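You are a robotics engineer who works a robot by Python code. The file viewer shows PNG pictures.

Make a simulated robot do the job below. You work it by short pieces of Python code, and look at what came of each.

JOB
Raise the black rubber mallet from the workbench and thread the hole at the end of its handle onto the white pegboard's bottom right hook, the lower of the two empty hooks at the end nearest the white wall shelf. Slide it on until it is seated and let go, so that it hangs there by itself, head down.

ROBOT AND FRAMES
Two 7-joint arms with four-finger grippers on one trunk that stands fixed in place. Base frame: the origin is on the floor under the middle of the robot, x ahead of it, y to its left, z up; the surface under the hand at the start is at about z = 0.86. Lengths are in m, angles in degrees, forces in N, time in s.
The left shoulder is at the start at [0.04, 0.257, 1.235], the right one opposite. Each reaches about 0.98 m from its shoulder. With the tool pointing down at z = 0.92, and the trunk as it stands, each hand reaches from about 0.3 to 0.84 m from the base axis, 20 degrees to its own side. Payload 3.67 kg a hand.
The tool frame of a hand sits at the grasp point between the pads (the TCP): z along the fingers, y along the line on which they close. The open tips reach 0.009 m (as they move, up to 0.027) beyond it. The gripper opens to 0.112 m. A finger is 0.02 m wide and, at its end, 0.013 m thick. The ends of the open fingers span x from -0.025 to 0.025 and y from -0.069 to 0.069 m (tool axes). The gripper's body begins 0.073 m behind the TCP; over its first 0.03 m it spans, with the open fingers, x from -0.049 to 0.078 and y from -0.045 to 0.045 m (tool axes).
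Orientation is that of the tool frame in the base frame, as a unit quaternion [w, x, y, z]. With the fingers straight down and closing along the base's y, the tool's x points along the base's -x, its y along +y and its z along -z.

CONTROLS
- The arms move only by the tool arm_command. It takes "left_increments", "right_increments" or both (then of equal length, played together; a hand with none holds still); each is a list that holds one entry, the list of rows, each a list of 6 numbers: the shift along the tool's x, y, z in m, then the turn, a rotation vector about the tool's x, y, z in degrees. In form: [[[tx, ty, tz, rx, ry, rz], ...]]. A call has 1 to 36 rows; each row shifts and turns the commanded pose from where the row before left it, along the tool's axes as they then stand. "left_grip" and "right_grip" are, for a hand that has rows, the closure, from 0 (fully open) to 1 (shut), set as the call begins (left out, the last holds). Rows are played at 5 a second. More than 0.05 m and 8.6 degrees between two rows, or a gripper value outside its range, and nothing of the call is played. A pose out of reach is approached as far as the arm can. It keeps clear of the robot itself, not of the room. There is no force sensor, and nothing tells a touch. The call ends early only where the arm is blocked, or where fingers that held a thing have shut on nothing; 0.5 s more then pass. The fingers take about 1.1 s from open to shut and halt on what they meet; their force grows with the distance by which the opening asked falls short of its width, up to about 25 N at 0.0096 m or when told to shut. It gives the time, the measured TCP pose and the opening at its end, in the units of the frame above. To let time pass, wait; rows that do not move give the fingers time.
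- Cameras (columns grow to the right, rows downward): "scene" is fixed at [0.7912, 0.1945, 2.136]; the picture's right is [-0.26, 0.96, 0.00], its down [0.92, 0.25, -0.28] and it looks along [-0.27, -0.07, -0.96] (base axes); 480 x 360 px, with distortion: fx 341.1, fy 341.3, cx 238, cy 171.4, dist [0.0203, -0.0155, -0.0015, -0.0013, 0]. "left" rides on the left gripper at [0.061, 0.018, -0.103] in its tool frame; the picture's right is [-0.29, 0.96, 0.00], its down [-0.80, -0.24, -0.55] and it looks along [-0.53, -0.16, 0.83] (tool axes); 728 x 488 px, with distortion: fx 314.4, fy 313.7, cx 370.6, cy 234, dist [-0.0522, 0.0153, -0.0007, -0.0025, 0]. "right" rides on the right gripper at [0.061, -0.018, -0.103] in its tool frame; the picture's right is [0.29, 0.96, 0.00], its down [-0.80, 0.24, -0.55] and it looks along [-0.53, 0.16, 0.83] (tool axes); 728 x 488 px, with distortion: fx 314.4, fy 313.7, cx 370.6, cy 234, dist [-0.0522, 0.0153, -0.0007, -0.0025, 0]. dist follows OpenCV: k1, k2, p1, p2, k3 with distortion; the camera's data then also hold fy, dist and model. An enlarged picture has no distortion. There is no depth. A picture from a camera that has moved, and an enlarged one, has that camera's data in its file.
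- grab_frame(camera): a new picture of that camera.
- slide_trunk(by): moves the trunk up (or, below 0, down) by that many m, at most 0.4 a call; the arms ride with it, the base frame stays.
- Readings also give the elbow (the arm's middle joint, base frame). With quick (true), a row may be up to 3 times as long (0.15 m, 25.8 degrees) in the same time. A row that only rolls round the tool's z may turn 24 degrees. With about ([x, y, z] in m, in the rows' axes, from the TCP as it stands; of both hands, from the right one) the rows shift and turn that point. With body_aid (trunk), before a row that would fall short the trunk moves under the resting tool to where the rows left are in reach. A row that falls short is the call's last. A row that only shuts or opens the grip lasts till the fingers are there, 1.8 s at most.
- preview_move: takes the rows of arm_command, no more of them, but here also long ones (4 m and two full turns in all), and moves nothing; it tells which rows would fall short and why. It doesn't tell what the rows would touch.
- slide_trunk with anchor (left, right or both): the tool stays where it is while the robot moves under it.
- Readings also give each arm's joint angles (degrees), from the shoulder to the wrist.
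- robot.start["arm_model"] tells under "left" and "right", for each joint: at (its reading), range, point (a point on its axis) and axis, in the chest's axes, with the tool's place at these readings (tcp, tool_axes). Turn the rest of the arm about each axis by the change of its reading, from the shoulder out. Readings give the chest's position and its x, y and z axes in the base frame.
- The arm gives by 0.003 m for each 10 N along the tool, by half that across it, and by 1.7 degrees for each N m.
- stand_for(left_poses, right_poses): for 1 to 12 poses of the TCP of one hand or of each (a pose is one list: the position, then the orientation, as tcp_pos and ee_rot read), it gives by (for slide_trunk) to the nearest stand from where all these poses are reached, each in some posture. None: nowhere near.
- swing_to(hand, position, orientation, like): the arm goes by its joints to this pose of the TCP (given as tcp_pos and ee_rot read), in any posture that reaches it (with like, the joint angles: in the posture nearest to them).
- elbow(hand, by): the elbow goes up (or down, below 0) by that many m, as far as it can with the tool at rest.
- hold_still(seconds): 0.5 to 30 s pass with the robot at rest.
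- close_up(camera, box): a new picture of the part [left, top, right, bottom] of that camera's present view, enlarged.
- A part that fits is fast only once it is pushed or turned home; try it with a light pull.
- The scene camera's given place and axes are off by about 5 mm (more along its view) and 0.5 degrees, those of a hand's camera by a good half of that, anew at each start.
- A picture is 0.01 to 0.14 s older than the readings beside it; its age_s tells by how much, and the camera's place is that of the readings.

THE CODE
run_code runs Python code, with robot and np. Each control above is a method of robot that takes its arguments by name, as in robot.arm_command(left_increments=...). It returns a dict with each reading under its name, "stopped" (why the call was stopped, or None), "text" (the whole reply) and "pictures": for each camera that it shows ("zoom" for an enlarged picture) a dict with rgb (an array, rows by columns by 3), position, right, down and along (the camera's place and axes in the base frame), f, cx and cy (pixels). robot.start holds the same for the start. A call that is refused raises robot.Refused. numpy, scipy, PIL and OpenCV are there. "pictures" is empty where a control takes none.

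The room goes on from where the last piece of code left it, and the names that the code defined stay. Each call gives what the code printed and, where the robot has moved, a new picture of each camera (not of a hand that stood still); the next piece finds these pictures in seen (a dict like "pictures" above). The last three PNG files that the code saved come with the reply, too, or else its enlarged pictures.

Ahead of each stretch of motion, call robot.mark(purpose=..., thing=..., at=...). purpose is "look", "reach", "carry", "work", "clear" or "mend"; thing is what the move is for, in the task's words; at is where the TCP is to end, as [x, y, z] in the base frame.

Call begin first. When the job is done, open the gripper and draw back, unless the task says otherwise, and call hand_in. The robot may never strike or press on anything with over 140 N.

Request:
begin()

```text
The code runs in /workdir/runs/start0.
clock: 0.0
left_tcp_pos: [0.4759, 0.3244, 1.4911]
left_ee_rot: [-0.001, 0.0, 1.0, 0.0]
left_gripper_width: 0.1119
left_joint angles: [-14.4, 145.7, 42.1, 71.3, 140.7, -115.2, 22.4]
left_elbow: [0.1382, 0.4385, 1.5211]
right_tcp_pos: [0.4169, -0.1065, 1.539]
right_ee_rot: [0.0, 0.0, 1.0, 0.0]
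right_gripper_width: 0.1119
right_joint angles: [166.1, 16.2, -126.8, 67.3, -23.3, 115.1, -138.3]
right_elbow: [0.1431, -0.3317, 1.5662]
trunk travel left (down, up): [-0.357, 0.157]
chest position: [0.0043, 0.0019, 1.235]
chest axes: [[1.0, 0.0, -0.0035], [0.0, 1.0, -0.0008], [0.0035, 0.0008, 1.0]]
at 0 s; pictures: scene, right, left
```

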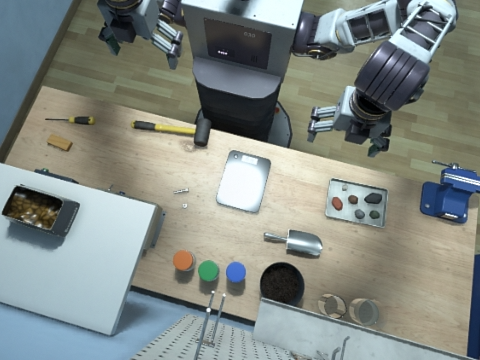

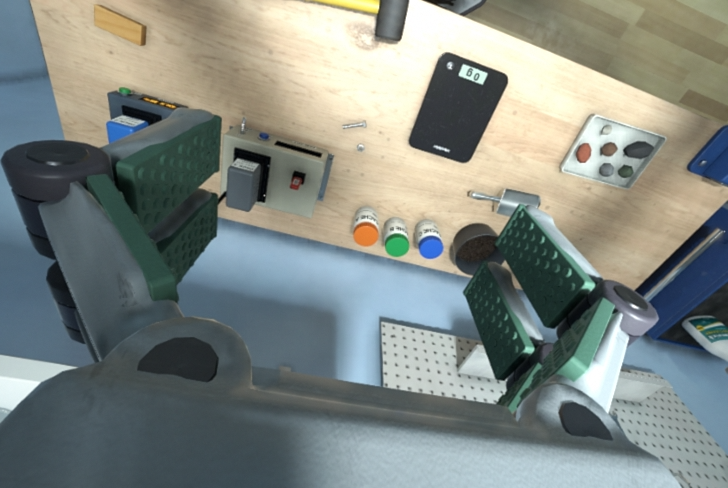

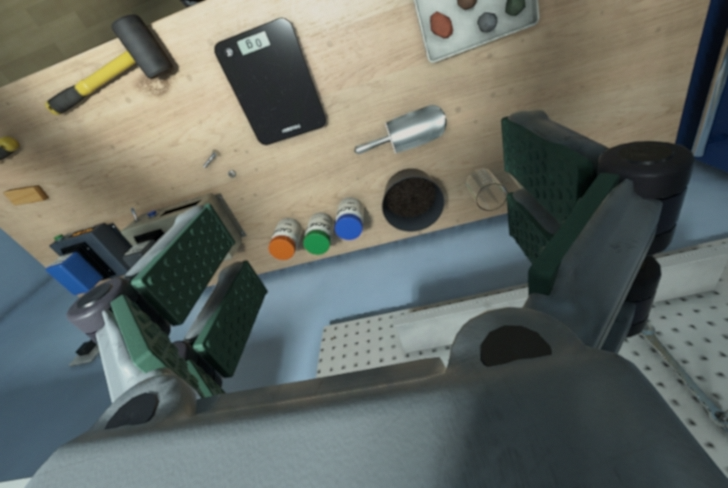

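```python
import pprint
s=robot.start
print({k:v for k,v in s.items() if k not in('pictures','text')})
for c,p in s['pictures'].items():
    print(c,{k:v for k,v in p.items() if k!='rgb'})
a=robot.close_up(camera='scene',box=[120,95,230,165])
b=robot.close_up(camera='scene',box=[160,280,267,360])
c=robot.close_up(camera='scene',box=[80,180,320,360])
print({k:v for k,v in a['pictures']['zoom'].items() if k!='rgb'}, a['pictures']['zoom']['rgb'].shape)
```

```text
{'stopped': None, 'clock': 0.0, 'left_tcp_pos': [0.4759, 0.3244, 1.4911], 'left_ee_rot': [-0.001, 0.0, 1.0, 0.0], 'left_gripper_width': 0.1119, 'left_joint angles': [-14.4, 145.7, 42.1, 71.3, 140.7, -115.2, 22.4], 'left_elbow': [0.1382, 0.4385, 1.5211], 'right_tcp_pos': [0.4169, -0.1065, 1.539], 'right_ee_rot': [0.0, 0.0, 1.0, 0.0], 'right_gripper_width': 0.1119, 'right_joint angles': [166.1, 16.2, -126.8, 67.3, -23.3, 115.1, -138.3], 'right_elbow': [0.1431, -0.3317, 1.5662], 'trunk travel left (down, up)': [-0.357, 0.157], 'chest position': [0.0043, 0.0019, 1.235], 'chest axes': [[1.0, 0.0, -0.0035], [0.0, 1.0, -0.0008], [0.0035, 0.0008, 1.0]], 'arm_model': {'left': {'at': [-14.42, 145.67, 42.15, 71.35, 140.66, -115.22, 22.4], 'range': [[-66.0, 170.0], [-23.0, 147.0], [-147.0, 147.0], [2.0, 144.0], [-164.0, 164.0], [-115.0, 115.0], [-172.0, 172.0]], 'point': [[0.0357, 0.18, 0.0012], [0.0357, 0.2555, 0.0013], [0.0571, 0.3149, 0.0857], [0.1333, 0.4355, 0.2887], [0.2377, 0.4144, 0.3665], [0.4642, 0.3207, 0.4835], [0.4646, 0.3207, 0.4285]], 'axis': [[0.0, -1.0, -0.0008], [0.9694, 0.0002, -0.2456], [-0.2028, -0.5632, -0.801], [0.5478, 0.6127, -0.5696], [-0.8339, 0.3451, -0.4308], [-0.381, -0.9246, -0.0032], [-0.006, -0.001, 1.0]], 'slides': [False, False, False, False, False, False, False], 'tcp': [0.4656, 0.3209, 0.262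], 'tool_axes': [[-1.0, 0.0, -0.006], [0.0, 1.0, 0.001], [0.006, 0.001, -1.0]]}, 'right': {'at': [166.07, 16.24, -126.8, 67.33, -23.25, 115.14, -138.34], 'range': [[-66.0, 170.0], [-23.0, 147.0], [-147.0, 147.0], [2.0, 144.0], [-164.0, 164.0], [-115.0, 115.0], [-172.0, 172.0]], 'point': [[0.0357, -0.1821, 0.0009], [0.0357, -0.2576, 0.0008], [0.0598, -0.2871, 0.0991], [0.1364, -0.3313, 0.331], [0.2214, -0.2724, 0.4128], [0.4045, -0.109, 0.5295], [0.4048, -0.109, 0.4745]], 'axis': [[0.0, -1.0, -0.0008], [0.9714, 0.0002, -0.2374], [0.2279, -0.2805, 0.9324], [-0.7381, 0.5748, 0.3533], [0.6738, 0.6012, 0.4296], [-0.6646, 0.7472, -0.0034], [0.0062, 0.001, -1.0]], 'slides': [False, False, False, False, False, False, False], 'tcp': [0.4058, -0.1088, 0.308], 'tool_axes': [[-1.0, 0.0002, -0.0062], [0.0002, 1.0, 0.001], [0.0062, 0.001, -1.0]]}}}
scene {'position': array([0.7912, 0.1945, 2.136 ]), 'right': array([-0.2642,  0.9645,  0.    ]), 'down': array([ 0.9249,  0.2534, -0.2836]), 'along': array([-0.2736, -0.0749, -0.9589]), 'f': 341.1, 'cx': 238.0, 'cy': 171.4, 'fy': 341.3, 'dist': array([ 0.0203, -0.0155, -0.0015, -0.0013,  0.    ]), 'model': 'radial', 'age_s': 0.102}
right {'position': array([ 0.3553, -0.1236,  1.6411]), 'right': array([-2.875e-01,  9.578e-01, -4.000e-04]), 'down': array([0.798 , 0.2398, 0.5529]), 'along': array([ 0.5297,  0.1587, -0.8333]), 'f': 314.4, 'cx': 370.6, 'cy': 234.0, 'fy': 313.7, 'dist': array([-0.0522,  0.0153, -0.0007, -0.0025,  0.    ]), 'model': 'radial', 'age_s': 0.105}
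left {'position': array([0.415 , 0.3396, 1.5954]), 'right': array([ 2.891e-01,  9.573e-01, -3.000e-04]), 'down': array([ 0.7976, -0.2406,  0.5531]), 'along': array([ 0.5294, -0.1601, -0.8331]), 'f': 314.4, 'cx': 370.6, 'cy': 234.0, 'fy': 313.7, 'dist': array([-0.0522,  0.0153, -0.0007, -0.0025,  0.    ]), 'model': 'radial', 'age_s': 0.095}
{'position': array([0.7912, 0.1945, 2.136 ]), 'right': array([-0.2642,  0.9645,  0.    ]), 'down': array([ 0.9249,  0.2534, -0.2836]), 'along': array([-0.2736, -0.0749, -0.9589]), 'f': 1494.6, 'cx': 514.9, 'cy': 359.8, 'age_s': 0.102} (358, 480, 3)
at 0 s; pictures: 002_zoom.png, 003_zoom.png, 004_zoom.png
```

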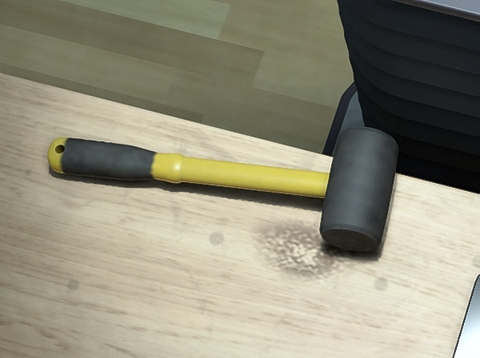

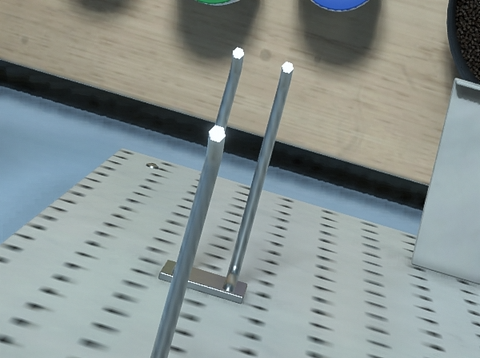

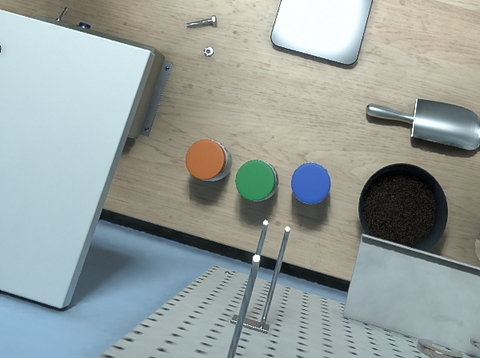

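```python
a=robot.close_up(camera='scene',box=[180,280,260,360])
b=robot.close_up(camera='right',box=[360,290,728,488])
c=robot.close_up(camera='left',box=[300,220,728,488])
```

```text
at 0 s; pictures: 005_zoom.png, 006_zoom.png, 007_zoom.png
```

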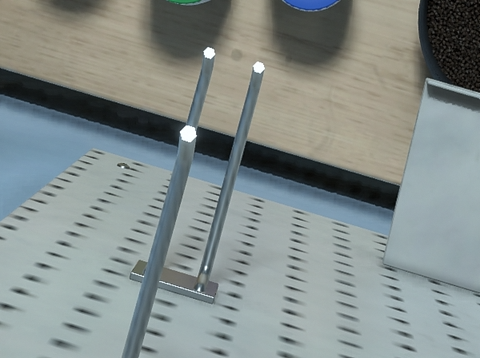

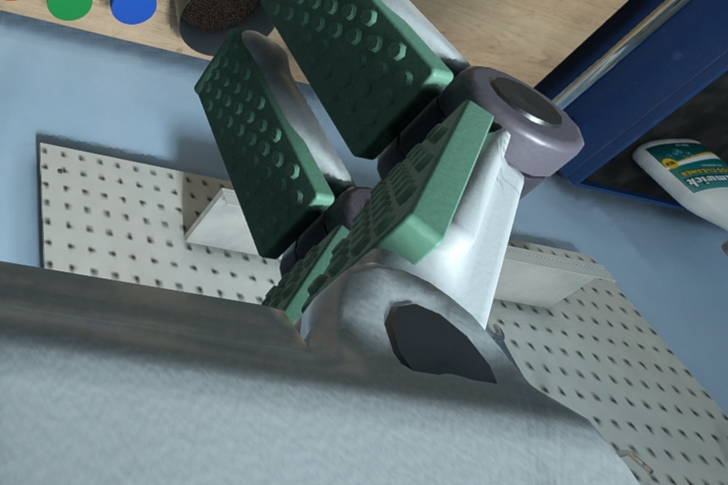

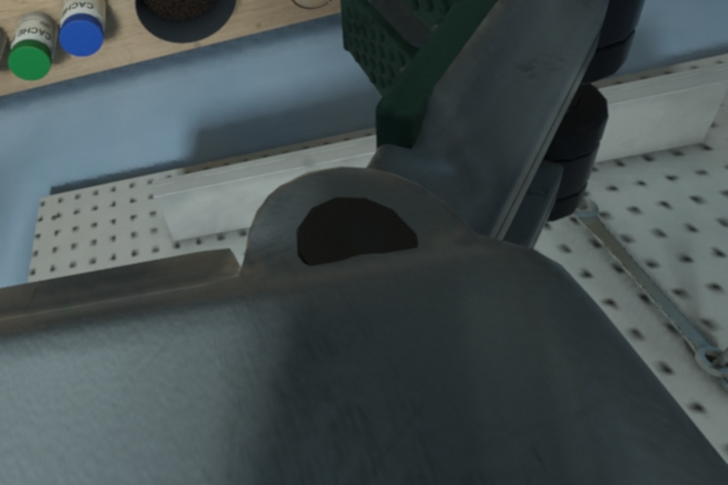

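```python
m1=robot.close_up(camera='scene',box=[124,105,184,150])
m2=robot.close_up(camera='left',box=[35,5,185,125])
m3=robot.close_up(camera='scene',box=[240,260,480,360])
```

```text
at 0 s; pictures: 008_zoom.png, 009_zoom.png, 010_zoom.png
```

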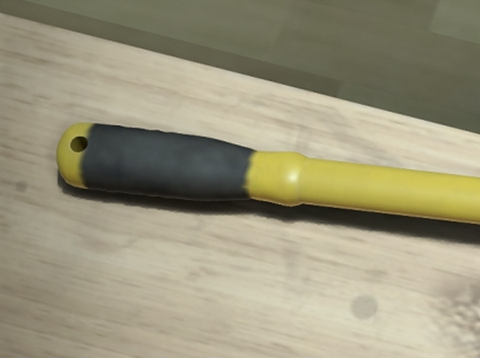

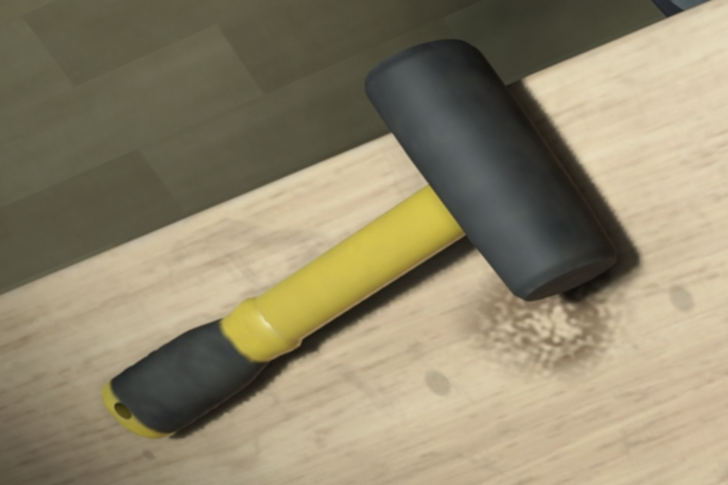

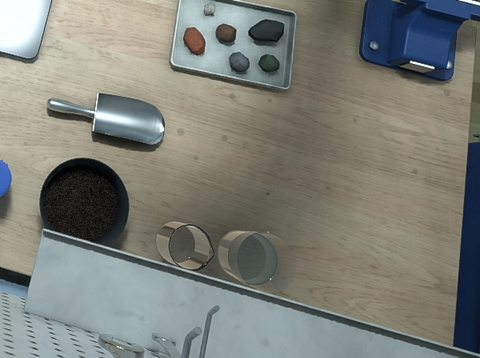

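```python
import cv2
from scipy.spatial.transform import Rotation as Rot
from PIL import Image
np.set_printoptions(precision=4,suppress=True)
def ray(p,u,v):
    if 'dist' in p and p.get('dist') is not None:
        K=np.array([[p['f'],0,p['cx']],[0,p.get('fy',p['f']),p['cy']],[0,0,1]])
        x,y=cv2.undistortPoints(np.array([[[u,v]]],float),K,np.array(p['dist'],float))[0,0]
    else:
        x=(u-p['cx'])/p['f']; y=(v-p['cy'])/p.get('fy',p['f'])
    d=np.array(p['along'])+x*np.array(p['right'])+y*np.array(p['down'])
    return np.array(p['position'],float),d/np.linalg.norm(d)
def proj(p,X):
    X=np.atleast_2d(X)-np.array(p['position'])
    c=np.stack([X@np.array(p['right']),X@np.array(p['down']),X@np.array(p['along'])],1)
    K=np.array([[p['f'],0,p['cx']],[0,p.get('fy',p['f']),p['cy']],[0,0,1]])
    d=np.array(p['dist'],float) if p.get('dist') is not None else np.zeros(5)
    return cv2.projectPoints(c,np.zeros(3),np.zeros(3),K,d)[0][:,0]
def tri(rays):
    A=np.zeros((3,3));b=np.zeros(3)
    for o,d in rays:
        M=np.eye(3)-np.outer(d,d);A+=M;b+=M@o
    X=np.linalg.solve(A,b)
    return X,[float(np.linalg.norm(np.cross(X-o,d))) for o,d in rays]
def hit(r,ax,val):
    o,d=r; return o+d*(val-o[ax])/d[ax]
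Z=lambda r:r['pictures']['zoom']
S0,L0,R0=[s['pictures'][k] for k in('scene','left','right')]
print('corner',tri([ray(Z(a),93,149),ray(Z(b),40,142),ray(Z(c),40,197)]))
print('screw',tri([ray(Z(a),123,165),ray(Z(b),62,171)]))
print('hole',tri([ray(Z(m1),79,144),ray(Z(m2),123,410)]))
print('orange',tri([ray(S0,183,260),ray(L0,283,248),ray(R0,365,234)]))
print('green',tri([ray(S0,208.5,270.5),ray(L0,317,241),ray(R0,397,245)]))
print('nut',tri([ray(S0,184.5,206),ray(L0,232,174),ray(R0,360.5,148)]))
print('stain',tri([ray(S0,188,152),ray(L0,157,86),ray(R0,364,37)]))
for nm,uv in dict(tipA=(209,52),tipB=(259,67),tipC=(188,133),plateL=(135,268),plateR=(215,291),baseB=(203,286)).items():
    r=ray(Z(a),*uv); print(nm,r[1],[hit(r,2,z) for z in (1.3,1.4,1.5,1.6,1.7)])
```

```text
corner (array([0.9305, 0.0788, 1.1169]), [0.009208205303179652, 0.0024936547654256943, 0.007193593012317902])
screw (array([0.9328, 0.1087, 1.1518]), [0.0029218193113037666, 0.0029218193113036872])
hole (array([ 0.3506, -0.3518,  0.9024]), [0.00624696739621627, 0.006246967396216263])
orange (array([ 0.7998, -0.0028,  0.9514]), [0.008788667162092761, 0.0058737290706344595, 0.003695355449961263])
green (array([0.8086, 0.0888, 0.95  ]), [0.009659014039237596, 0.007872117002787648, 0.0020667072945831214])
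nut (array([ 0.6089, -0.0723,  0.8641]), [0.009377374585028539, 0.0069716943371525035, 0.0028513805751702653])
stain (array([ 0.3809, -0.1333,  0.84  ]), [0.017511350717276625, 0.012741138224283247, 0.008365660781520172])
tipA [ 0.0666 -0.0526 -0.9964] [array([0.8471, 0.1504, 1.3   ]), array([0.8404, 0.1557, 1.4   ]), array([0.8337, 0.161 , 1.5   ]), array([0.8271, 0.1662, 1.6   ]), array([0.8204, 0.1715, 1.7   ])]
tipB [ 0.067  -0.0206 -0.9975] [array([0.8473, 0.1772, 1.3   ]), array([0.8406, 0.1793, 1.4   ]), array([0.8339, 0.1814, 1.5   ]), array([0.8272, 0.1834, 1.6   ]), array([0.8205, 0.1855, 1.7   ])]
tipC [ 0.1139 -0.0514 -0.9922] [array([0.8872, 0.1512, 1.3   ]), array([0.8757, 0.1563, 1.4   ]), array([0.8642, 0.1615, 1.5   ]), array([0.8527, 0.1667, 1.6   ]), array([0.8413, 0.1719, 1.7   ])]
plateL [ 0.1907 -0.0595 -0.9798] [array([0.9539, 0.1438, 1.3   ]), array([0.9344, 0.1498, 1.4   ]), array([0.915 , 0.1559, 1.5   ]), array([0.8955, 0.162 , 1.6   ]), array([0.876, 0.168, 1.7  ])]
plateR [ 0.1904 -0.0112 -0.9816] [array([0.9533, 0.185 , 1.3   ]), array([0.9339, 0.1861, 1.4   ]), array([0.9145, 0.1872, 1.5   ]), array([0.8952, 0.1884, 1.6   ]), array([0.8758, 0.1895, 1.7   ])]
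baseB [ 0.1897 -0.0187 -0.9817] [array([0.9527, 0.1786, 1.3   ]), array([0.9334, 0.1805, 1.4   ]), array([0.9141, 0.1824, 1.5   ]), array([0.8948, 0.1843, 1.6   ]), array([0.8755, 0.1862, 1.7   ])]
at 0 s; pictures: none, as the robot has not moved
```

```python
r=ray(S0,113,335);print('shelf wall corner',hit(r,0,0.94),hit(r,0,0.95),hit(r,0,0.96))
for z in (1.4,1.45,1.5,1.55): print(z,hit(ray(S0,155,204),2,z),hit(ray(S0,0,164),2,z))
print('R0 shelf', [hit(ray(R0,70,366),2,z) for z in (1.4,1.45,1.5,1.55)])
mz=robot.close_up(camera='scene',box=[120,95,230,165]);M=Z(mz)
for nm,uv,z in [('hole',(59,149),0.888),('end',(48,155),0.875),('neck',(328,185),0.887),('collar',(175,168),0.88),('headface',(349,240),0.89),('headfar',(368,138),0.89)]:
    print(nm,hit(ray(M,*uv),2,z))
for nm,uv,z in [('hole',(123,410),0.888),('neck',(450,212),0.887),('collar',(268,328),0.88),('headface',(570,277),0.89)]:
    print('L',nm,hit(ray(Z(m2),*uv),2,z))
def quat(Rm):
    q=Rot.from_matrix(Rm).as_quat(); return [float(q[3]),float(q[0]),float(q[1]),float(q[2])]
def qR(q): return Rot.from_quat([q[1],q[2],q[3],q[0]]).as_matrix()
def frame(x,z):
    z=np.array(z,float);z/=np.linalg.norm(z);x=np.array(x,float);x-=z*(x@z);x/=np.linalg.norm(x)
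    return np.stack([x,np.cross(z,x),z],1)
for sg in (1,-1):
    P=[[0.36,-0.16,0.885]+quat(frame([0,sg,0],[0,0,-1])),[0.915,0.17,1.21]+quat(frame([0,0,-sg],[1,0,0]))]
    for k in('left_poses','right_poses'):
        print(sg,k,robot.stand_for(**{k:P})['text'])
x=robot.close_up(camera='right',box=[270,0,430,60])
x2=robot.close_up(camera='right',box=[0,300,330,460])
```

```text
shelf wall corner [0.94   0.0227 1.52  ] [0.95   0.0112 1.4786] [ 0.96   -0.0004  1.4372]
1.4 [ 0.7008 -0.0182  1.4   ] [ 0.7062 -0.3826  1.4   ]
1.45 [ 0.7069 -0.0037  1.45  ] [ 0.7119 -0.3433  1.45  ]
1.5 [0.7131 0.0107 1.5   ] [ 0.7177 -0.3041  1.5   ]
1.55 [0.7192 0.0252 1.55  ] [ 0.7235 -0.2649  1.55  ]
R0 shelf [array([ 0.8296, -0.4023,  1.4   ]), array([ 0.7312, -0.3445,  1.45  ]), array([ 0.6329, -0.2867,  1.5   ]), array([ 0.5345, -0.2289,  1.55  ])]
hole [ 0.3519 -0.3553  0.888 ]
end [ 0.3556 -0.3687  0.875 ]
neck [ 0.3207 -0.1093  0.887 ]
collar [ 0.3389 -0.2504  0.88  ]
headface [ 0.3674 -0.0747  0.89  ]
headfar [ 0.2681 -0.0872  0.89  ]
L hole [ 0.3438 -0.3713  0.888 ]
L neck [ 0.3169 -0.1317  0.887 ]
L collar [ 0.3328 -0.2689  0.88  ]
L headface [ 0.36   -0.0904  0.89  ]
1 left_poses by: 0.0
1 right_poses by: None
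-1 left_poses by: 0.0
-1 right_poses by: None
at 0 s; pictures: scene, 011_zoom.png, 016_zoom.png, 017_zoom.png
```

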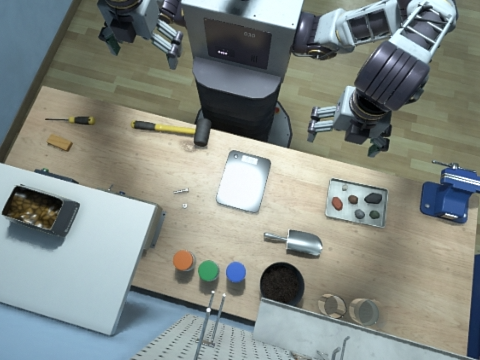

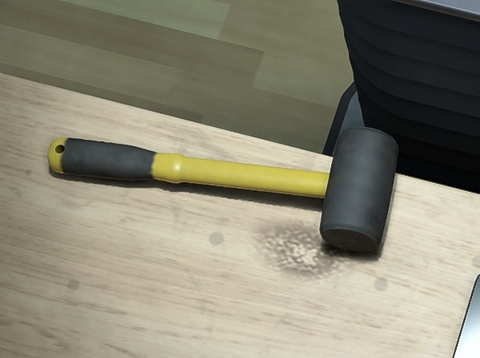

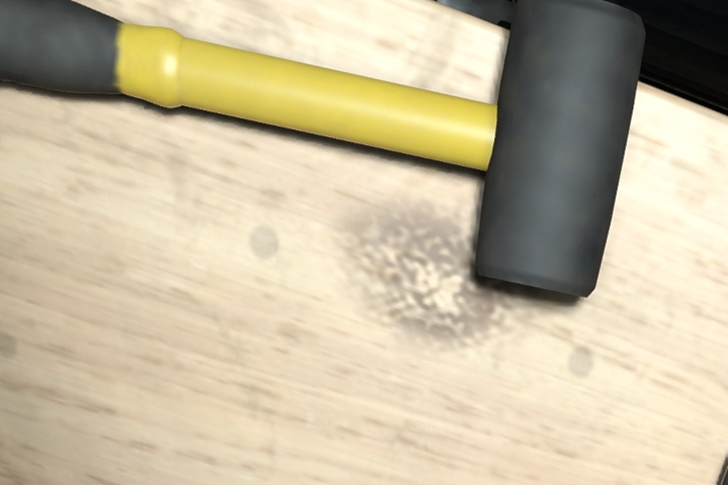

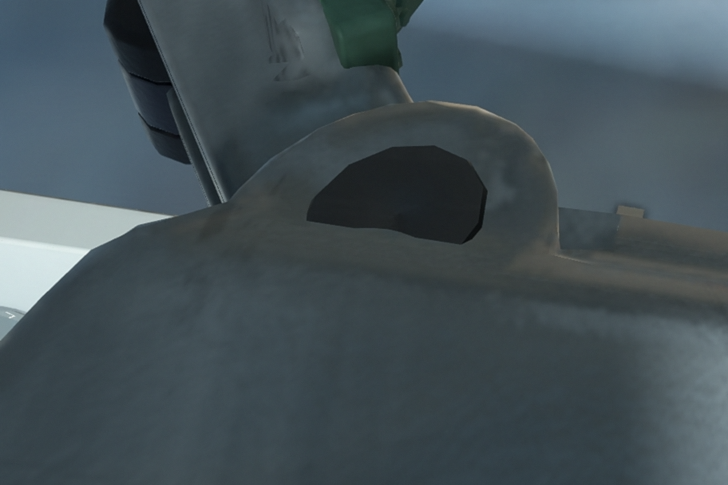

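```python
from scipy.optimize import least_squares
from scipy.spatial.transform import Slerp
AM=s['arm_model'];CP=np.array(s['chest position']);CA=np.array(s['chest axes']).T
def fk(hand,q,CP=CP):
    m=AM[hand];R=np.eye(3);t=np.zeros(3);pts=[]
    for i in range(7):
        p=np.array(m['point'][i]);ax=np.array(m['axis'][i]);ax=ax/np.linalg.norm(ax)
        pts.append(CP+CA@(R@p+t))
        Ri=Rot.from_rotvec(ax*np.radians(q[i]-m['at'][i])).as_matrix()
        t=t+R@(p-Ri@p);R=R@Ri
    return CP+CA@(R@np.array(m['tcp'])+t),CA@R@np.array(m['tool_axes']).T,np.array(pts)
for h in('left','right'): print(fk(h,s[h+'_joint angles']))
def ik(hand,P,Rm,q0,w=1e-4):
    rg=np.array(AM[hand]['range']);q0=np.clip(q0,rg[:,0]+.1,rg[:,1]-.1)
    def f(q):
        p,R,_=fk(hand,q);return np.r_[(p-P)*10,Rot.from_matrix(R.T@Rm).as_rotvec()*2,(q-q0)*w]
    r=least_squares(f,q0,bounds=(rg[:,0],rg[:,1]));return r.x,np.linalg.norm(r.fun[:6])
def rows_from(poses,P0,R0_):
    rows=[];P=np.array(P0,float);R=R0_
    for p,Rm in poses:
        rows.append([float(v) for v in np.r_[R.T@(np.array(p)-P),np.degrees(Rot.from_matrix(R.T@Rm).as_rotvec())]]);P=np.array(p,float);R=Rm
    return rows
def line(P0,Ra,P1,Rb,step=0.035,ang=6.5,n=None,ease=True):
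    P0=np.array(P0,float);P1=np.array(P1,float)
    rv=Rot.from_matrix(Ra.T@Rb).as_rotvec()
    if n is None: n=int(np.ceil(max(np.linalg.norm(P1-P0)/step,np.degrees(np.linalg.norm(rv))/ang,1)))
    ts=np.arange(1,n+1)/n
    if ease: ts=ts-0.25*np.sin(2*np.pi*ts)/(2*np.pi)
    return [(P0+(P1-P0)*t,Ra@Rot.from_rotvec(rv*t).as_matrix()) for t in ts]
cmd={h:(np.array(s[h+'_tcp_pos']),qR(s[h+'_ee_rot'])) for h in('left','right')}
def yp(yaw,pitch): # tool pitched down by pitch, yawed left, camera underneath
    return Rot.from_euler('ZY',[yaw,pitch],degrees=True).as_matrix()@frame([0,0,-1],[1,0,0])
for P,Rm in [([0.52,-0.08,1.50],yp(15,30)),([0.60,-0.12,1.42],yp(42,25))]:
    print(robot.preview_move(right_increments=[rows_from(line(*cmd['right'],P,Rm),*cmd['right'])])['text'])
    q=np.array(s['right_joint angles'])
    for p,R in line(*cmd['right'],P,Rm): q,e=ik('right',p,R,q)
    print(q,e,fk('right',q)[2][[3,5]])
for sg in(1,-1):
    Rg=frame([-0.12*sg,sg,0],[0,0,-1])
    ps=line(*cmd['left'],[0.325,-0.16,0.885],Rg)
    print(sg,robot.preview_move(left_increments=[rows_from(ps,*cmd['left'])]))
    q=np.array(s['left_joint angles'])
    for p,R in ps: q,e=ik('left',p,R,q)
    print(q,e,fk('left',q)[2][[3,5]])
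    for p,R in line([0.325,-0.16,0.885],Rg,[0.75,0.17,1.21],frame([0,0,-sg],[1,0,-0.4]))+line([0.75,0.17,1.21],frame([0,0,-sg],[1,0,-0.4]),[0.89,0.17,1.2],frame([0,0,-sg],[1,0,-0.1])): q,e=ik('left',p,R,q)
    print(q,e,fk('left',q)[2][[3,5]])
```

```text
(array([0.4709, 0.3231, 1.4953]), array([[-1.    , -0.0008,  0.003 ],
       [-0.0008,  1.    , -0.0003],
       [-0.003 , -0.0003, -1.    ]]), array([[0.04  , 0.1819, 1.2359],
       [0.04  , 0.2574, 1.236 ],
       [0.0617, 0.3168, 1.3203],
       [0.1385, 0.4375, 1.523 ],
       [0.2432, 0.4165, 1.6005],
       [0.4702, 0.3232, 1.7168],
       [0.4704, 0.3231, 1.6618]]))
(array([ 0.4113, -0.1065,  1.5419]), array([[-1.    ,  0.0013,  0.0046],
       [ 0.0013,  1.    , -0.0002],
       [-0.0046, -0.0002, -1.    ]]), array([[ 0.04  , -0.1802,  1.2359],
       [ 0.04  , -0.2557,  1.2359],
       [ 0.0644, -0.2851,  1.3342],
       [ 0.1417, -0.3289,  1.5659],
       [ 0.2269, -0.2699,  1.6474],
       [ 0.4103, -0.1064,  1.7634],
       [ 0.4105, -0.1064,  1.7084]]))
every row is in reach
[ 170.       37.6349 -122.2606  108.4234  -72.6604   55.698  -126.9421] 5.226705992511404e-06 [[ 0.1083 -0.4487  1.5235]
 [ 0.3347 -0.1296  1.6108]]
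every row is in reach
[ 152.6992   53.2024 -124.2153  107.8787  -59.3834   33.9852 -172.    ] 1.3020910910736754e-05 [[ 0.1626 -0.5211  1.4336]
 [ 0.4508 -0.2543  1.5137]]
1 {'stopped': None, 'text': 'left hand would fall short: row 14, 15, 16, 17, 18, 19, 20, 21, 22, 23 (row 14: joint 1, 2 at its end (1 is at the shoulder); short by 0.016 m and 2.0 degrees; another posture of the arm reaches the last pose; with body_aid the robot looks for a place from which the rows are in reach)', 'left hand would fall short': 'row 14, 15, 16, 17, 18, 19, 20, 21, 22, 23 (row 14: joint 1, 2 at its end (1 is at the shoulder); short by 0.016 m and 2.0 degrees; another posture of the arm reaches the last pose; with body_aid the robot looks for a place from which the rows are in reach)', 'pictures': {}}
[-66.     147.      55.4844 134.9638  86.0552 -34.485   15.5352] 1.7838126715264502 [[0.33   0.4264 1.3449]
 [0.327  0.074  1.1541]]
[-66.     147.      54.5266  82.355   11.2975 -35.169  110.7282] 0.35769237723231895 [[0.33   0.4267 1.3445]
 [0.6465 0.2056 1.2367]]
-1 {'stopped': None, 'text': 'left hand would fall short: row 14, 15, 16, 17, 18, 19, 20, 21, 22, 23 (row 14: joint 1, 2 at its end (1 is at the shoulder); short by 0.015 m and 2.0 degrees; another posture of the arm reaches the last pose; with body_aid the robot looks for a place from which the rows are in reach)', 'left hand would fall short': 'row 14, 15, 16, 17, 18, 19, 20, 21, 22, 23 (row 14: joint 1, 2 at its end (1 is at the shoulder); short by 0.015 m and 2.0 degrees; another posture of the arm reaches the last pose; with body_aid the robot looks for a place from which the rows are in reach)', 'pictures': {}}
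[-66.     147.      54.1446 130.2839 104.326  -32.6088 172.    ] 1.8357811614372497 [[0.33   0.4268 1.3443]
 [0.3601 0.0782 1.1488]]
[-66.     147.      48.2103  80.703  164.      31.6142 137.4476] 0.5497234565782032 [[0.3301 0.4285 1.3414]
 [0.6538 0.2379 1.2018]]
at 0 s; pictures: scene
```

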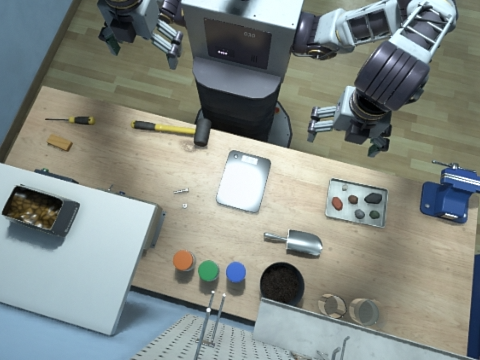

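```python
rng=np.random.default_rng(0)
rg=np.array(AM['left']['range'])
def margin(q): return float(np.min(np.minimum(q-rg[:,0],rg[:,1]-q)))
for sg in(1,-1):
    Rg=frame([-0.12*sg,sg,0],[0,0,-1]);Pg=np.array([0.325,-0.16,0.885])
    sols=[]
    for i in range(40):
        q,e=ik('left',Pg+[0,0,0.15],Rg,rng.uniform(rg[:,0],rg[:,1]),w=1e-5)
        if e<1e-2: sols.append(q)
    sols.sort(key=lambda q:-margin(q))
    print('sg',sg)
    for q0 in sols[:8]:
        q=q0.copy();mm=99;em=0
        path=line(Pg+[0,0,.15],Rg,Pg,Rg)+line(Pg,Rg,Pg+[0,0,.1],Rg)+line(Pg+[0,0,.1],Rg,[0.75,0.17,1.21],frame([0,0,-sg],[1,0,-0.4]),step=.06,ang=12)+line([0.75,0.17,1.21],frame([0,0,-sg],[1,0,-0.4]),[0.89,0.17,1.2],frame([0,0,-sg],[1,0,-0.1]))
        for p,R in path:
            q,e=ik('left',p,R,q);mm=min(mm,margin(q));em=max(em,e)
        print(q0.round(0),fk('left',q0)[2][3].round(2),'->',q.round(0),fk('left',q)[2][3].round(2),round(mm),round(em,3))
```

```text
sg 1
[101.   1. -95. 106.  99. -83.  20.] [0.39 0.23 1.3 ] -> [ 92.  32. -95.  75.   7. -43.  89.] [0.35 0.42 1.24] 21 0.0
[ 89.   2. -87. 106.  90. -93.  21.] [0.39 0.23 1.23] -> [ 82.  32. -79.  75.   5. -43.  78.] [0.35 0.41 1.2 ] 23 0.0
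[  92.    2.  -88.  106.  -88.   91. -159.] [0.39 0.23 1.25] -> [ 122.   15. -147.   75. -164.   37.  -48.] [0.35 0.33 1.39] 0 0.012
[  96.    2.  -91.  106.  -85.   87. -159.] [0.39 0.24 1.27] -> [ 122.   15. -147.   75. -164.   37.  -48.] [0.35 0.33 1.39] 0 0.012
[ 111.   -0. -101.  106.  -72.   74. -162.] [0.37 0.23 1.36] -> [ 122.   15. -147.   75. -164.   37.  -48.] [0.35 0.33 1.39] 0 0.012
[  75.   -0.  -78.  106.   79. -106.   20.] [0.38 0.22 1.15] -> [ 71.  28. -61.  75.   1. -44.  64.] [0.35 0.4  1.14] 11 0.0
[  68.   -2.  -73.  106. -108.  112. -162.] [0.37 0.21 1.11] -> [ 122.   15. -147.   75. -164.   37.  -48.] [0.35 0.33 1.39] 0 0.012
[ 159.  -23. -127.  106.   -5.   44.  157.] [0.17 0.1  1.52] -> [ 119.   19. -140.   75.   14.  -38.  126.] [0.35 0.35 1.38] 0 1.006
sg -1
[ 93.   2. -89. 106. -87.  90.  21.] [0.39 0.24 1.25] -> [ 122.   15. -147.   75. -164.   37.  132.] [0.35 0.33 1.39] 0 0.012
[101.   1. -95. 106. -81.  83.  20.] [0.39 0.23 1.3 ] -> [ 122.   15. -147.   75. -164.   37.  132.] [0.35 0.33 1.39] 0 0.012
[ 116.   -1. -105.  106.  -67.   70.   16.] [0.36 0.22 1.38] -> [ 122.   15. -147.   75. -164.   37.  132.] [0.35 0.33 1.39] 0 0.012
[ 124.   -4. -110.  106.  -59.   63.   13.] [0.33 0.2  1.42] -> [ 122.   15. -147.   75. -164.   37.  132.] [0.35 0.33 1.39] 0 0.012
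[ 127.   -5. -111.  106.  -57.   61.   11.] [0.33 0.2  1.43] -> [ 122.   15. -147.   75. -164.   37.  132.] [0.35 0.33 1.39] 0 0.012
[ 130.   -6. -113.  106.  -53.   58.    9.] [0.31 0.19 1.45] -> [ 122.   15. -147.   75. -164.   37.  132.] [0.35 0.33 1.39] 0 0.012
[  89.    2.  -86.  106.   90.  -94. -159.] [0.39 0.23 1.23] -> [  81.   32.  -79.   75.    4.  -43. -103.] [0.35 0.41 1.2 ] 12 0.0
[ 77.   0. -79. 106. -99. 104.  20.] [0.38 0.23 1.17] -> [ 122.   15. -147.   75. -164.   37.  132.] [0.35 0.33 1.39] 0 0.012
at 0 s; pictures: none, as the robot has not moved
```

```python
last={}
def go(hand,poses,grip=None,preview=False,**kw):
    global last
    rows=rows_from(poses,*cmd[hand])
    args={hand+'_increments':[rows]}
    if preview:
        print(robot.preview_move(**args)['text']);return
    if grip is not None: args[hand+'_grip']=grip
    r=robot.arm_command(**args,**kw);last=r
    cmd[hand]=(np.array(poses[-1][0],float),poses[-1][1])
    P=np.array(r[hand+'_tcp_pos']);Rm=qR(r[hand+'_ee_rot'])
    print('stopped',r['stopped'],'P',P,'err',P-cmd[hand][0],'rot err',np.degrees(Rot.from_matrix(cmd[hand][1].T@Rm).as_rotvec()),'w',r[hand+'_gripper_width'],'q',r[hand+'_joint angles'],'chest',r.get('chest position'))
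    return r
robot.mark(purpose='look',thing="the white pegboard's bottom right hook",at=[0.50,-0.10,1.49])
r=go('right',line(*cmd['right'],[0.50,-0.10,1.49],yp(18,36)))
```

```text
stopped None P [ 0.4987 -0.1011  1.4909] err [-0.0013 -0.0011  0.0009] rot err [0.108  0.2039 0.0131] w 0.1119 q [149.6, 47.0, -96.6, 109.0, -78.9, 74.4, -130.5] chest [0.0041, -0.0001, 1.236]
at 2 s; pictures: scene, right
```

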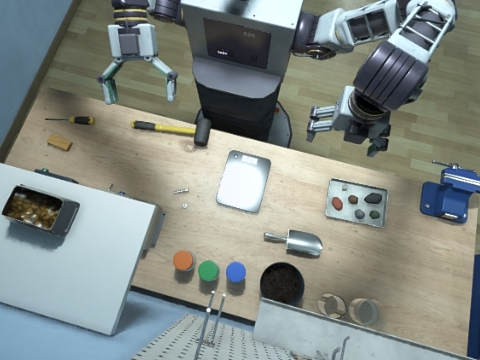

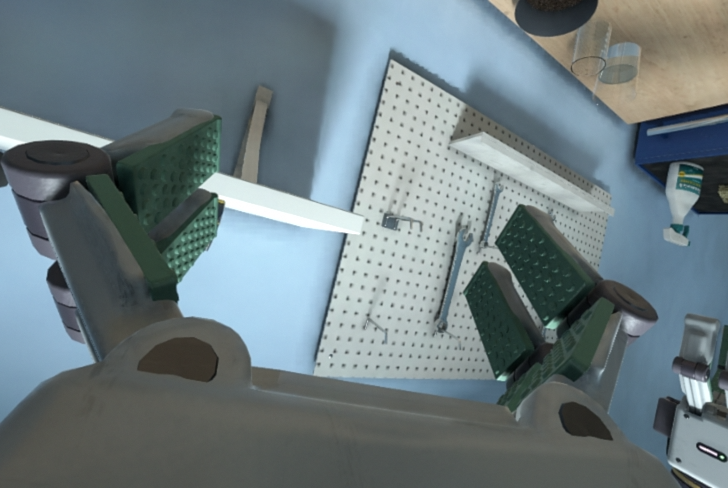

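```python
R1=seen['right']
h1=Z(robot.close_up(camera='right',box=[343,182,465,263]))
h2=Z(robot.close_up(camera='right',box=[318,288,440,369]))
h3=Z(robot.close_up(camera='right',box=[270,150,630,390]))
for nm,p in(('h1',h1),('h2',h2),('h3',h3)):
    Image.fromarray(p['rgb']).save(nm+'.png')
```

```text
at 2 s; pictures: h1.png, h2.png, h3.png
```

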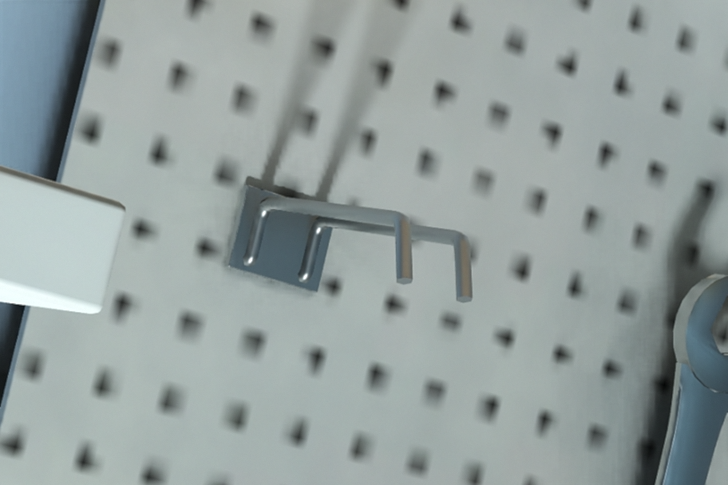

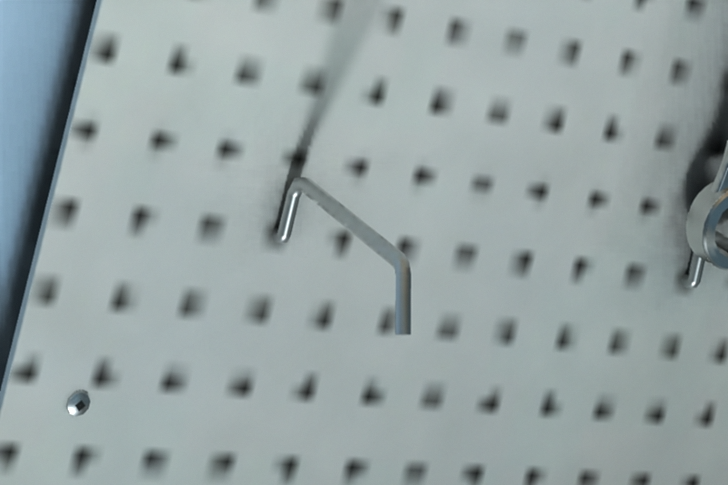

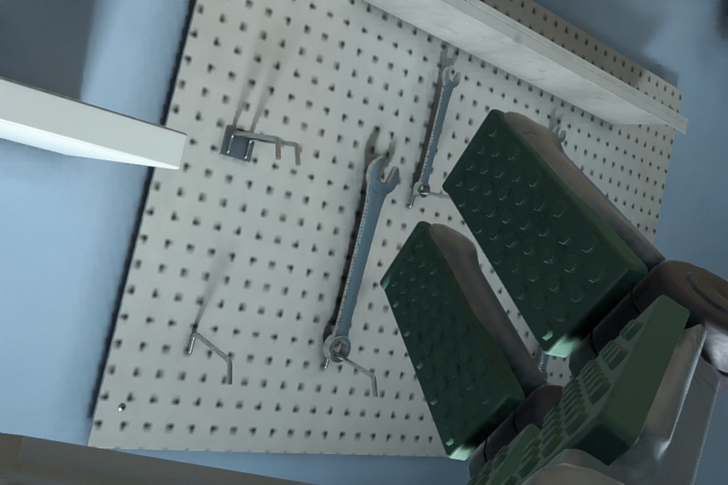

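```python
SA=Z(a)
tA,e=tri([ray(SA,209,52),ray(h1,404.5,281)]);print(tA,e)
tB,e=tri([ray(SA,259,67),ray(h1,464.5,299)]);print(tB,e)
tC,e=tri([ray(SA,188,133),ray(h2,403,334)]);print(tC,e)
print('plate',tri([ray(SA,133,276),ray(h1,229,266)]),tri([ray(SA,213,296),ray(h1,318,291)]))
for y,pts in((tA[1],[(404.5,281),(402,219),(266,204),(248,262)]),(tB[1],[(464.5,299),(462,238),(320,223),(303,278)])):
    X=np.array([hit(ray(h1,*p),1,y) for p in pts]);print(X)
    for i in range(3):
        d=X[i]-X[i+1];print(np.linalg.norm(d),np.degrees(np.arctan2(d[2],-d[0])))
def crop(p,box,k,name):
    im=Image.fromarray(p['rgb']).crop(box);im=im.resize((im.width*k,im.height*k),Image.BICUBIC);im.save(name)
crop(h1,(220,160,490,320),4,'c1.png')
hs=Z(robot.close_up(camera='scene',box=[126,116,146,131]));Image.fromarray(hs['rgb']).save('c2.png')
print(hs['f'])
```

```text
[0.8395 0.1552 1.442 ] [0.003300519005319909, 0.0033005190053198453]
[0.8397 0.1776 1.442 ] [0.003219116177753555, 0.003219116177753532]
[0.8493 0.166  1.6482] [0.003866827135364889, 0.0038668271353648315]
plate (array([0.9315, 0.1488, 1.4419]), [0.004194855773747841, 0.0041948557737477845]) (array([0.9298, 0.1833, 1.442 ]), [0.003605549527410021, 0.0036055495274100453])
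[[0.8454 0.1552 1.4417]
 [0.854  0.1552 1.4229]
 [0.9364 0.1552 1.4184]
 [0.9393 0.1552 1.4387]]
0.020711708825672328 65.30471281097537
0.08251918830657731 3.1409561220187894
0.02057840582007811 -81.94294917306456
[[0.8452 0.1776 1.4417]
 [0.8533 0.1776 1.4229]
 [0.9362 0.1776 1.4191]
 [0.9389 0.1776 1.4387]]
0.020474668014570103 66.44187701669765
0.08295000876735793 2.6421636055219433
0.01981328119116426 -82.28375381043178
5133.4
at 2 s; pictures: c1.png, c2.png
```

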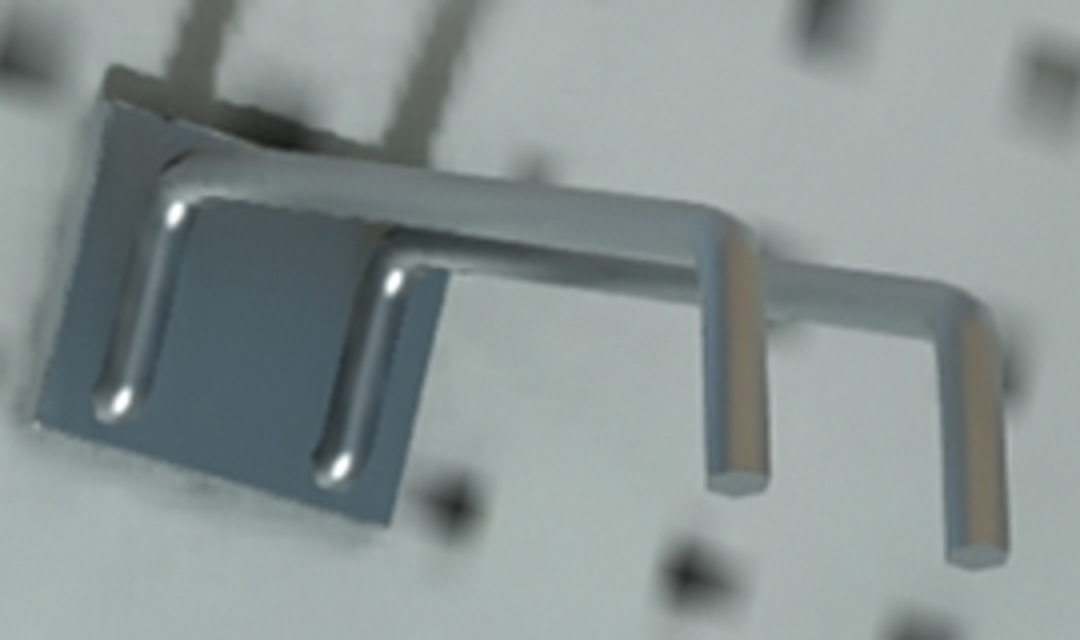

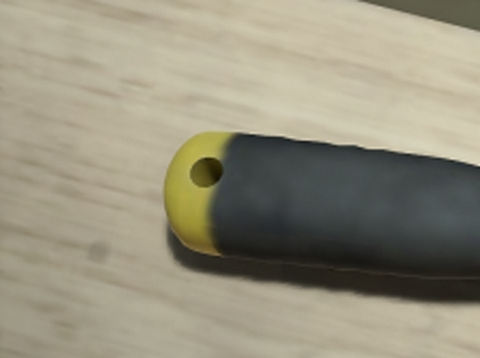

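```python
print('bracket',hit(ray(R1,263,88),0,0.955),hit(ray(R1,245,180),1,hit(ray(R1,263,88),0,0.955)[1]))
print('shelf corner',tri([ray(S0,155,204),ray(h1,101,311)]),hit(ray(h1,125,207),0,0.713))
CAM={'left':([0.061,0.018,-0.103],[-0.29,0.96,0],[-0.80,-0.24,-0.55],[-0.53,-0.16,0.83]),'right':([0.061,-0.018,-0.103],[0.29,0.96,0],[-0.80,0.24,-0.55],[-0.53,0.16,0.83])}
def vcam(hand,P,Rm):
    c=CAM[hand];return dict(position=np.array(P)+Rm@c[0],right=Rm@c[1],down=Rm@c[2],along=Rm@c[3],f=314.4,cx=370.6,cy=234)
Po=np.array([0.73,-0.05,1.28]);Ro=yp(50,-8)
v=vcam('right',Po,Ro);print(v['position'],proj(v,[tA,tB,[0.935,0.155,1.42],[0.91,0.155,1.25],[0.91,0.155,1.15],[0.75,0.155,1.42],[0.82,0.155,1.5]]))
ps=line(*cmd['right'],Po,Ro,step=0.03,ang=5)
go('right',ps,preview=True)
q=np.array(last['right_joint angles'])
for p,R in ps: q,e=ik('right',p,R,q)
print(q,e,fk('right',q)[2][[3,5]])
```

```text
bracket [ 0.955  -0.1289  1.2688] [ 0.7852 -0.1289  1.4509]
shelf corner (array([0.7121, 0.0018, 1.4808]), [0.0035507575646080798, 0.003550757564607954]) [ 0.713  -0.0018  1.4609]
[ 0.6837 -0.1332  1.2053] [[ 377.1116  214.1652]
 [ 387.699   208.9355]
 [ 330.9893  160.4167]
 [ 384.3722   21.9854]
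 [ 425.5762 -128.0053]
 [ 439.4985  245.6221]
 [ 374.5251  254.3813]]
every row is in reach
[  81.5323   47.2175  -77.4464   96.3092 -153.4766   -2.1487 -121.3406] 8.5464583409232e-06 [[ 0.3    -0.4922  1.2042]
 [ 0.589  -0.218   1.2492]]
at 2 s; pictures: scene
```

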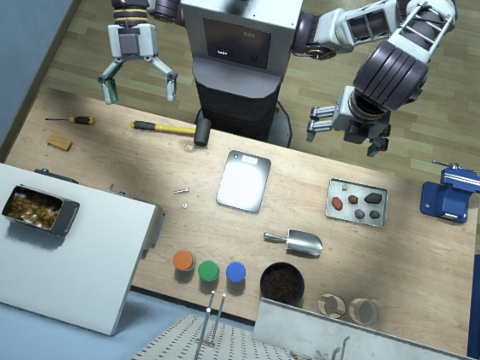

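```python
Po=np.array([0.73,-0.05,1.27]);Ro=yp(50,1)
robot.mark(purpose='look',thing="the white pegboard's bottom right hook",at=Po.tolist())
r=go('right',line(*cmd['right'],Po,Ro,step=0.03,ang=5))
h4=Z(robot.close_up(camera='right',box=[300,195,422,276]));Image.fromarray(h4['rgb']).save('h4.png')
print(r['right_elbow'])
```

```text
stopped None P [ 0.728  -0.0523  1.2706] err [-0.002  -0.0023  0.0006] rot err [-0.0504  0.2389  0.2195] w 0.1119 q [104.6, 48.3, -102.7, 97.7, -126.1, -2.7, -134.6] chest [0.0038, 0.0006, 1.2348]
[0.2925, -0.4975, 1.2949]
at 6 s; pictures: scene, right, h4.png
```

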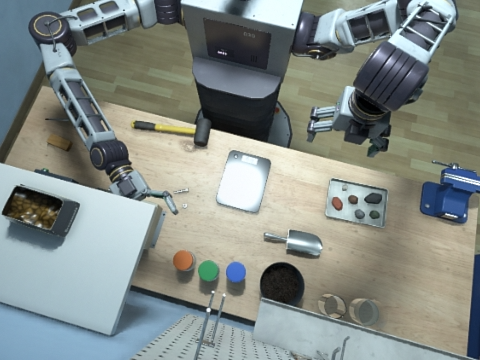

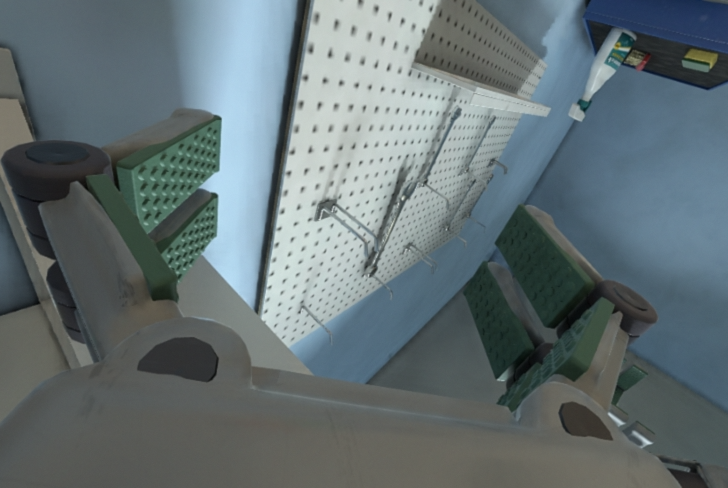

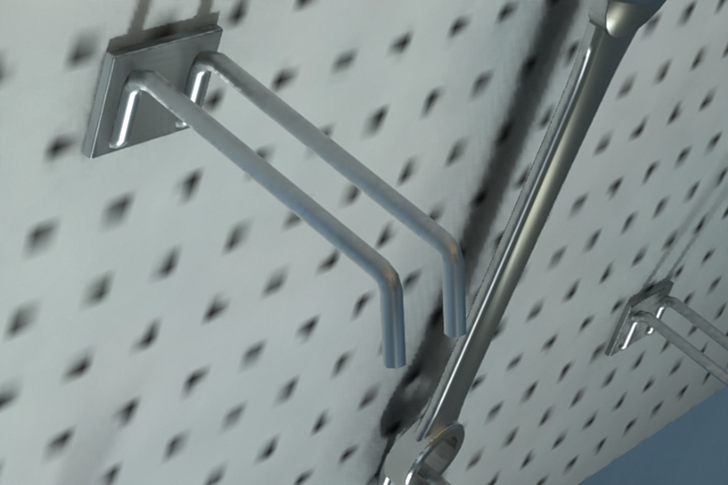

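```python
R2=seen['right']
obs={'tipA':((404.5,280.5),(395,365)),'bendA':((402.5,218),(390.5,273)),'baseA':((265,203),(136,73)),'tipB':((464.5,298.5),(455.5,334)),'bendB':((461.5,237.5),(453.5,248)),'baseB':((320,222),(205,55)),'plA':((229,266),(91,158))}
H={}
for k,(u1,u2) in obs.items():
    H[k],e=tri([ray(h1,*u1),ray(h4,*u2)]);print(k,H[k],e[0],proj(SA,H[k]))
for n in 'AB':
    for p,q in(('tip','bend'),('bend','base')):
        d=H[p+n]-H[q+n];print(n,p,d,np.linalg.norm(d),np.degrees(np.arctan2(d[2],-d[0])))
    y=H['tip'+n][1]
    X=np.array([hit(ray(h4,*obs[k+n][1]),1,y) for k in('tip','bend','base')]);print(X)
    for i in range(2):
        d=X[i]-X[i+1];print(np.linalg.norm(d),np.degrees(np.arctan2(d[2],-d[0])))
crop(h4,(330,200,510,390),5,'c1.png')
```

```text
tipA [0.8337 0.1477 1.4428] 0.0005055963876730647 [[188.7668  36.0514]]
bendA [0.8426 0.1482 1.4242] 0.0005754018171010938 [[187.5157  55.1241]]
baseA [0.9226 0.1473 1.42  ] 0.00037297560942650096 [[132.1292 245.658 ]]
tipB [0.8338 0.1697 1.4428] 0.00046078331176179583 [[238.0961  50.6899]]
bendB [0.842  0.1699 1.4244] 0.0006370165453499559 [[235.3763  67.7091]]
baseB [0.9228 0.17   1.4205] 0.0006044526205820568 [[182.9114 261.917 ]]
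plA [0.9247 0.141  1.4431] 0.000643261345680873 [[109.4208 256.4647]]
A tip [-0.0089 -0.0005  0.0187] 0.020660658593142808 64.56764205664994
A bend [-0.08    0.001   0.0041] 0.08012148321009749 2.93584597392264
[[0.8332 0.1477 1.4423]
 [0.8418 0.1477 1.4232]
 [0.9226 0.1477 1.42  ]]
0.020872347851633832 65.92744406585084
0.08087335264693511 2.267664974902102
B tip [-0.0082 -0.0002  0.0184] 0.020155827468444257 66.01125784543991
B bend [-0.0808 -0.0001  0.0039] 0.08092573143821696 2.7603274366656447
[[0.8334 0.1697 1.4423]
 [0.8413 0.1697 1.4236]
 [0.922  0.1697 1.4197]]
0.020291610326784816 66.94943880523431
0.08074517401316333 2.7765898765352572
at 6 s; pictures: c1.png
```

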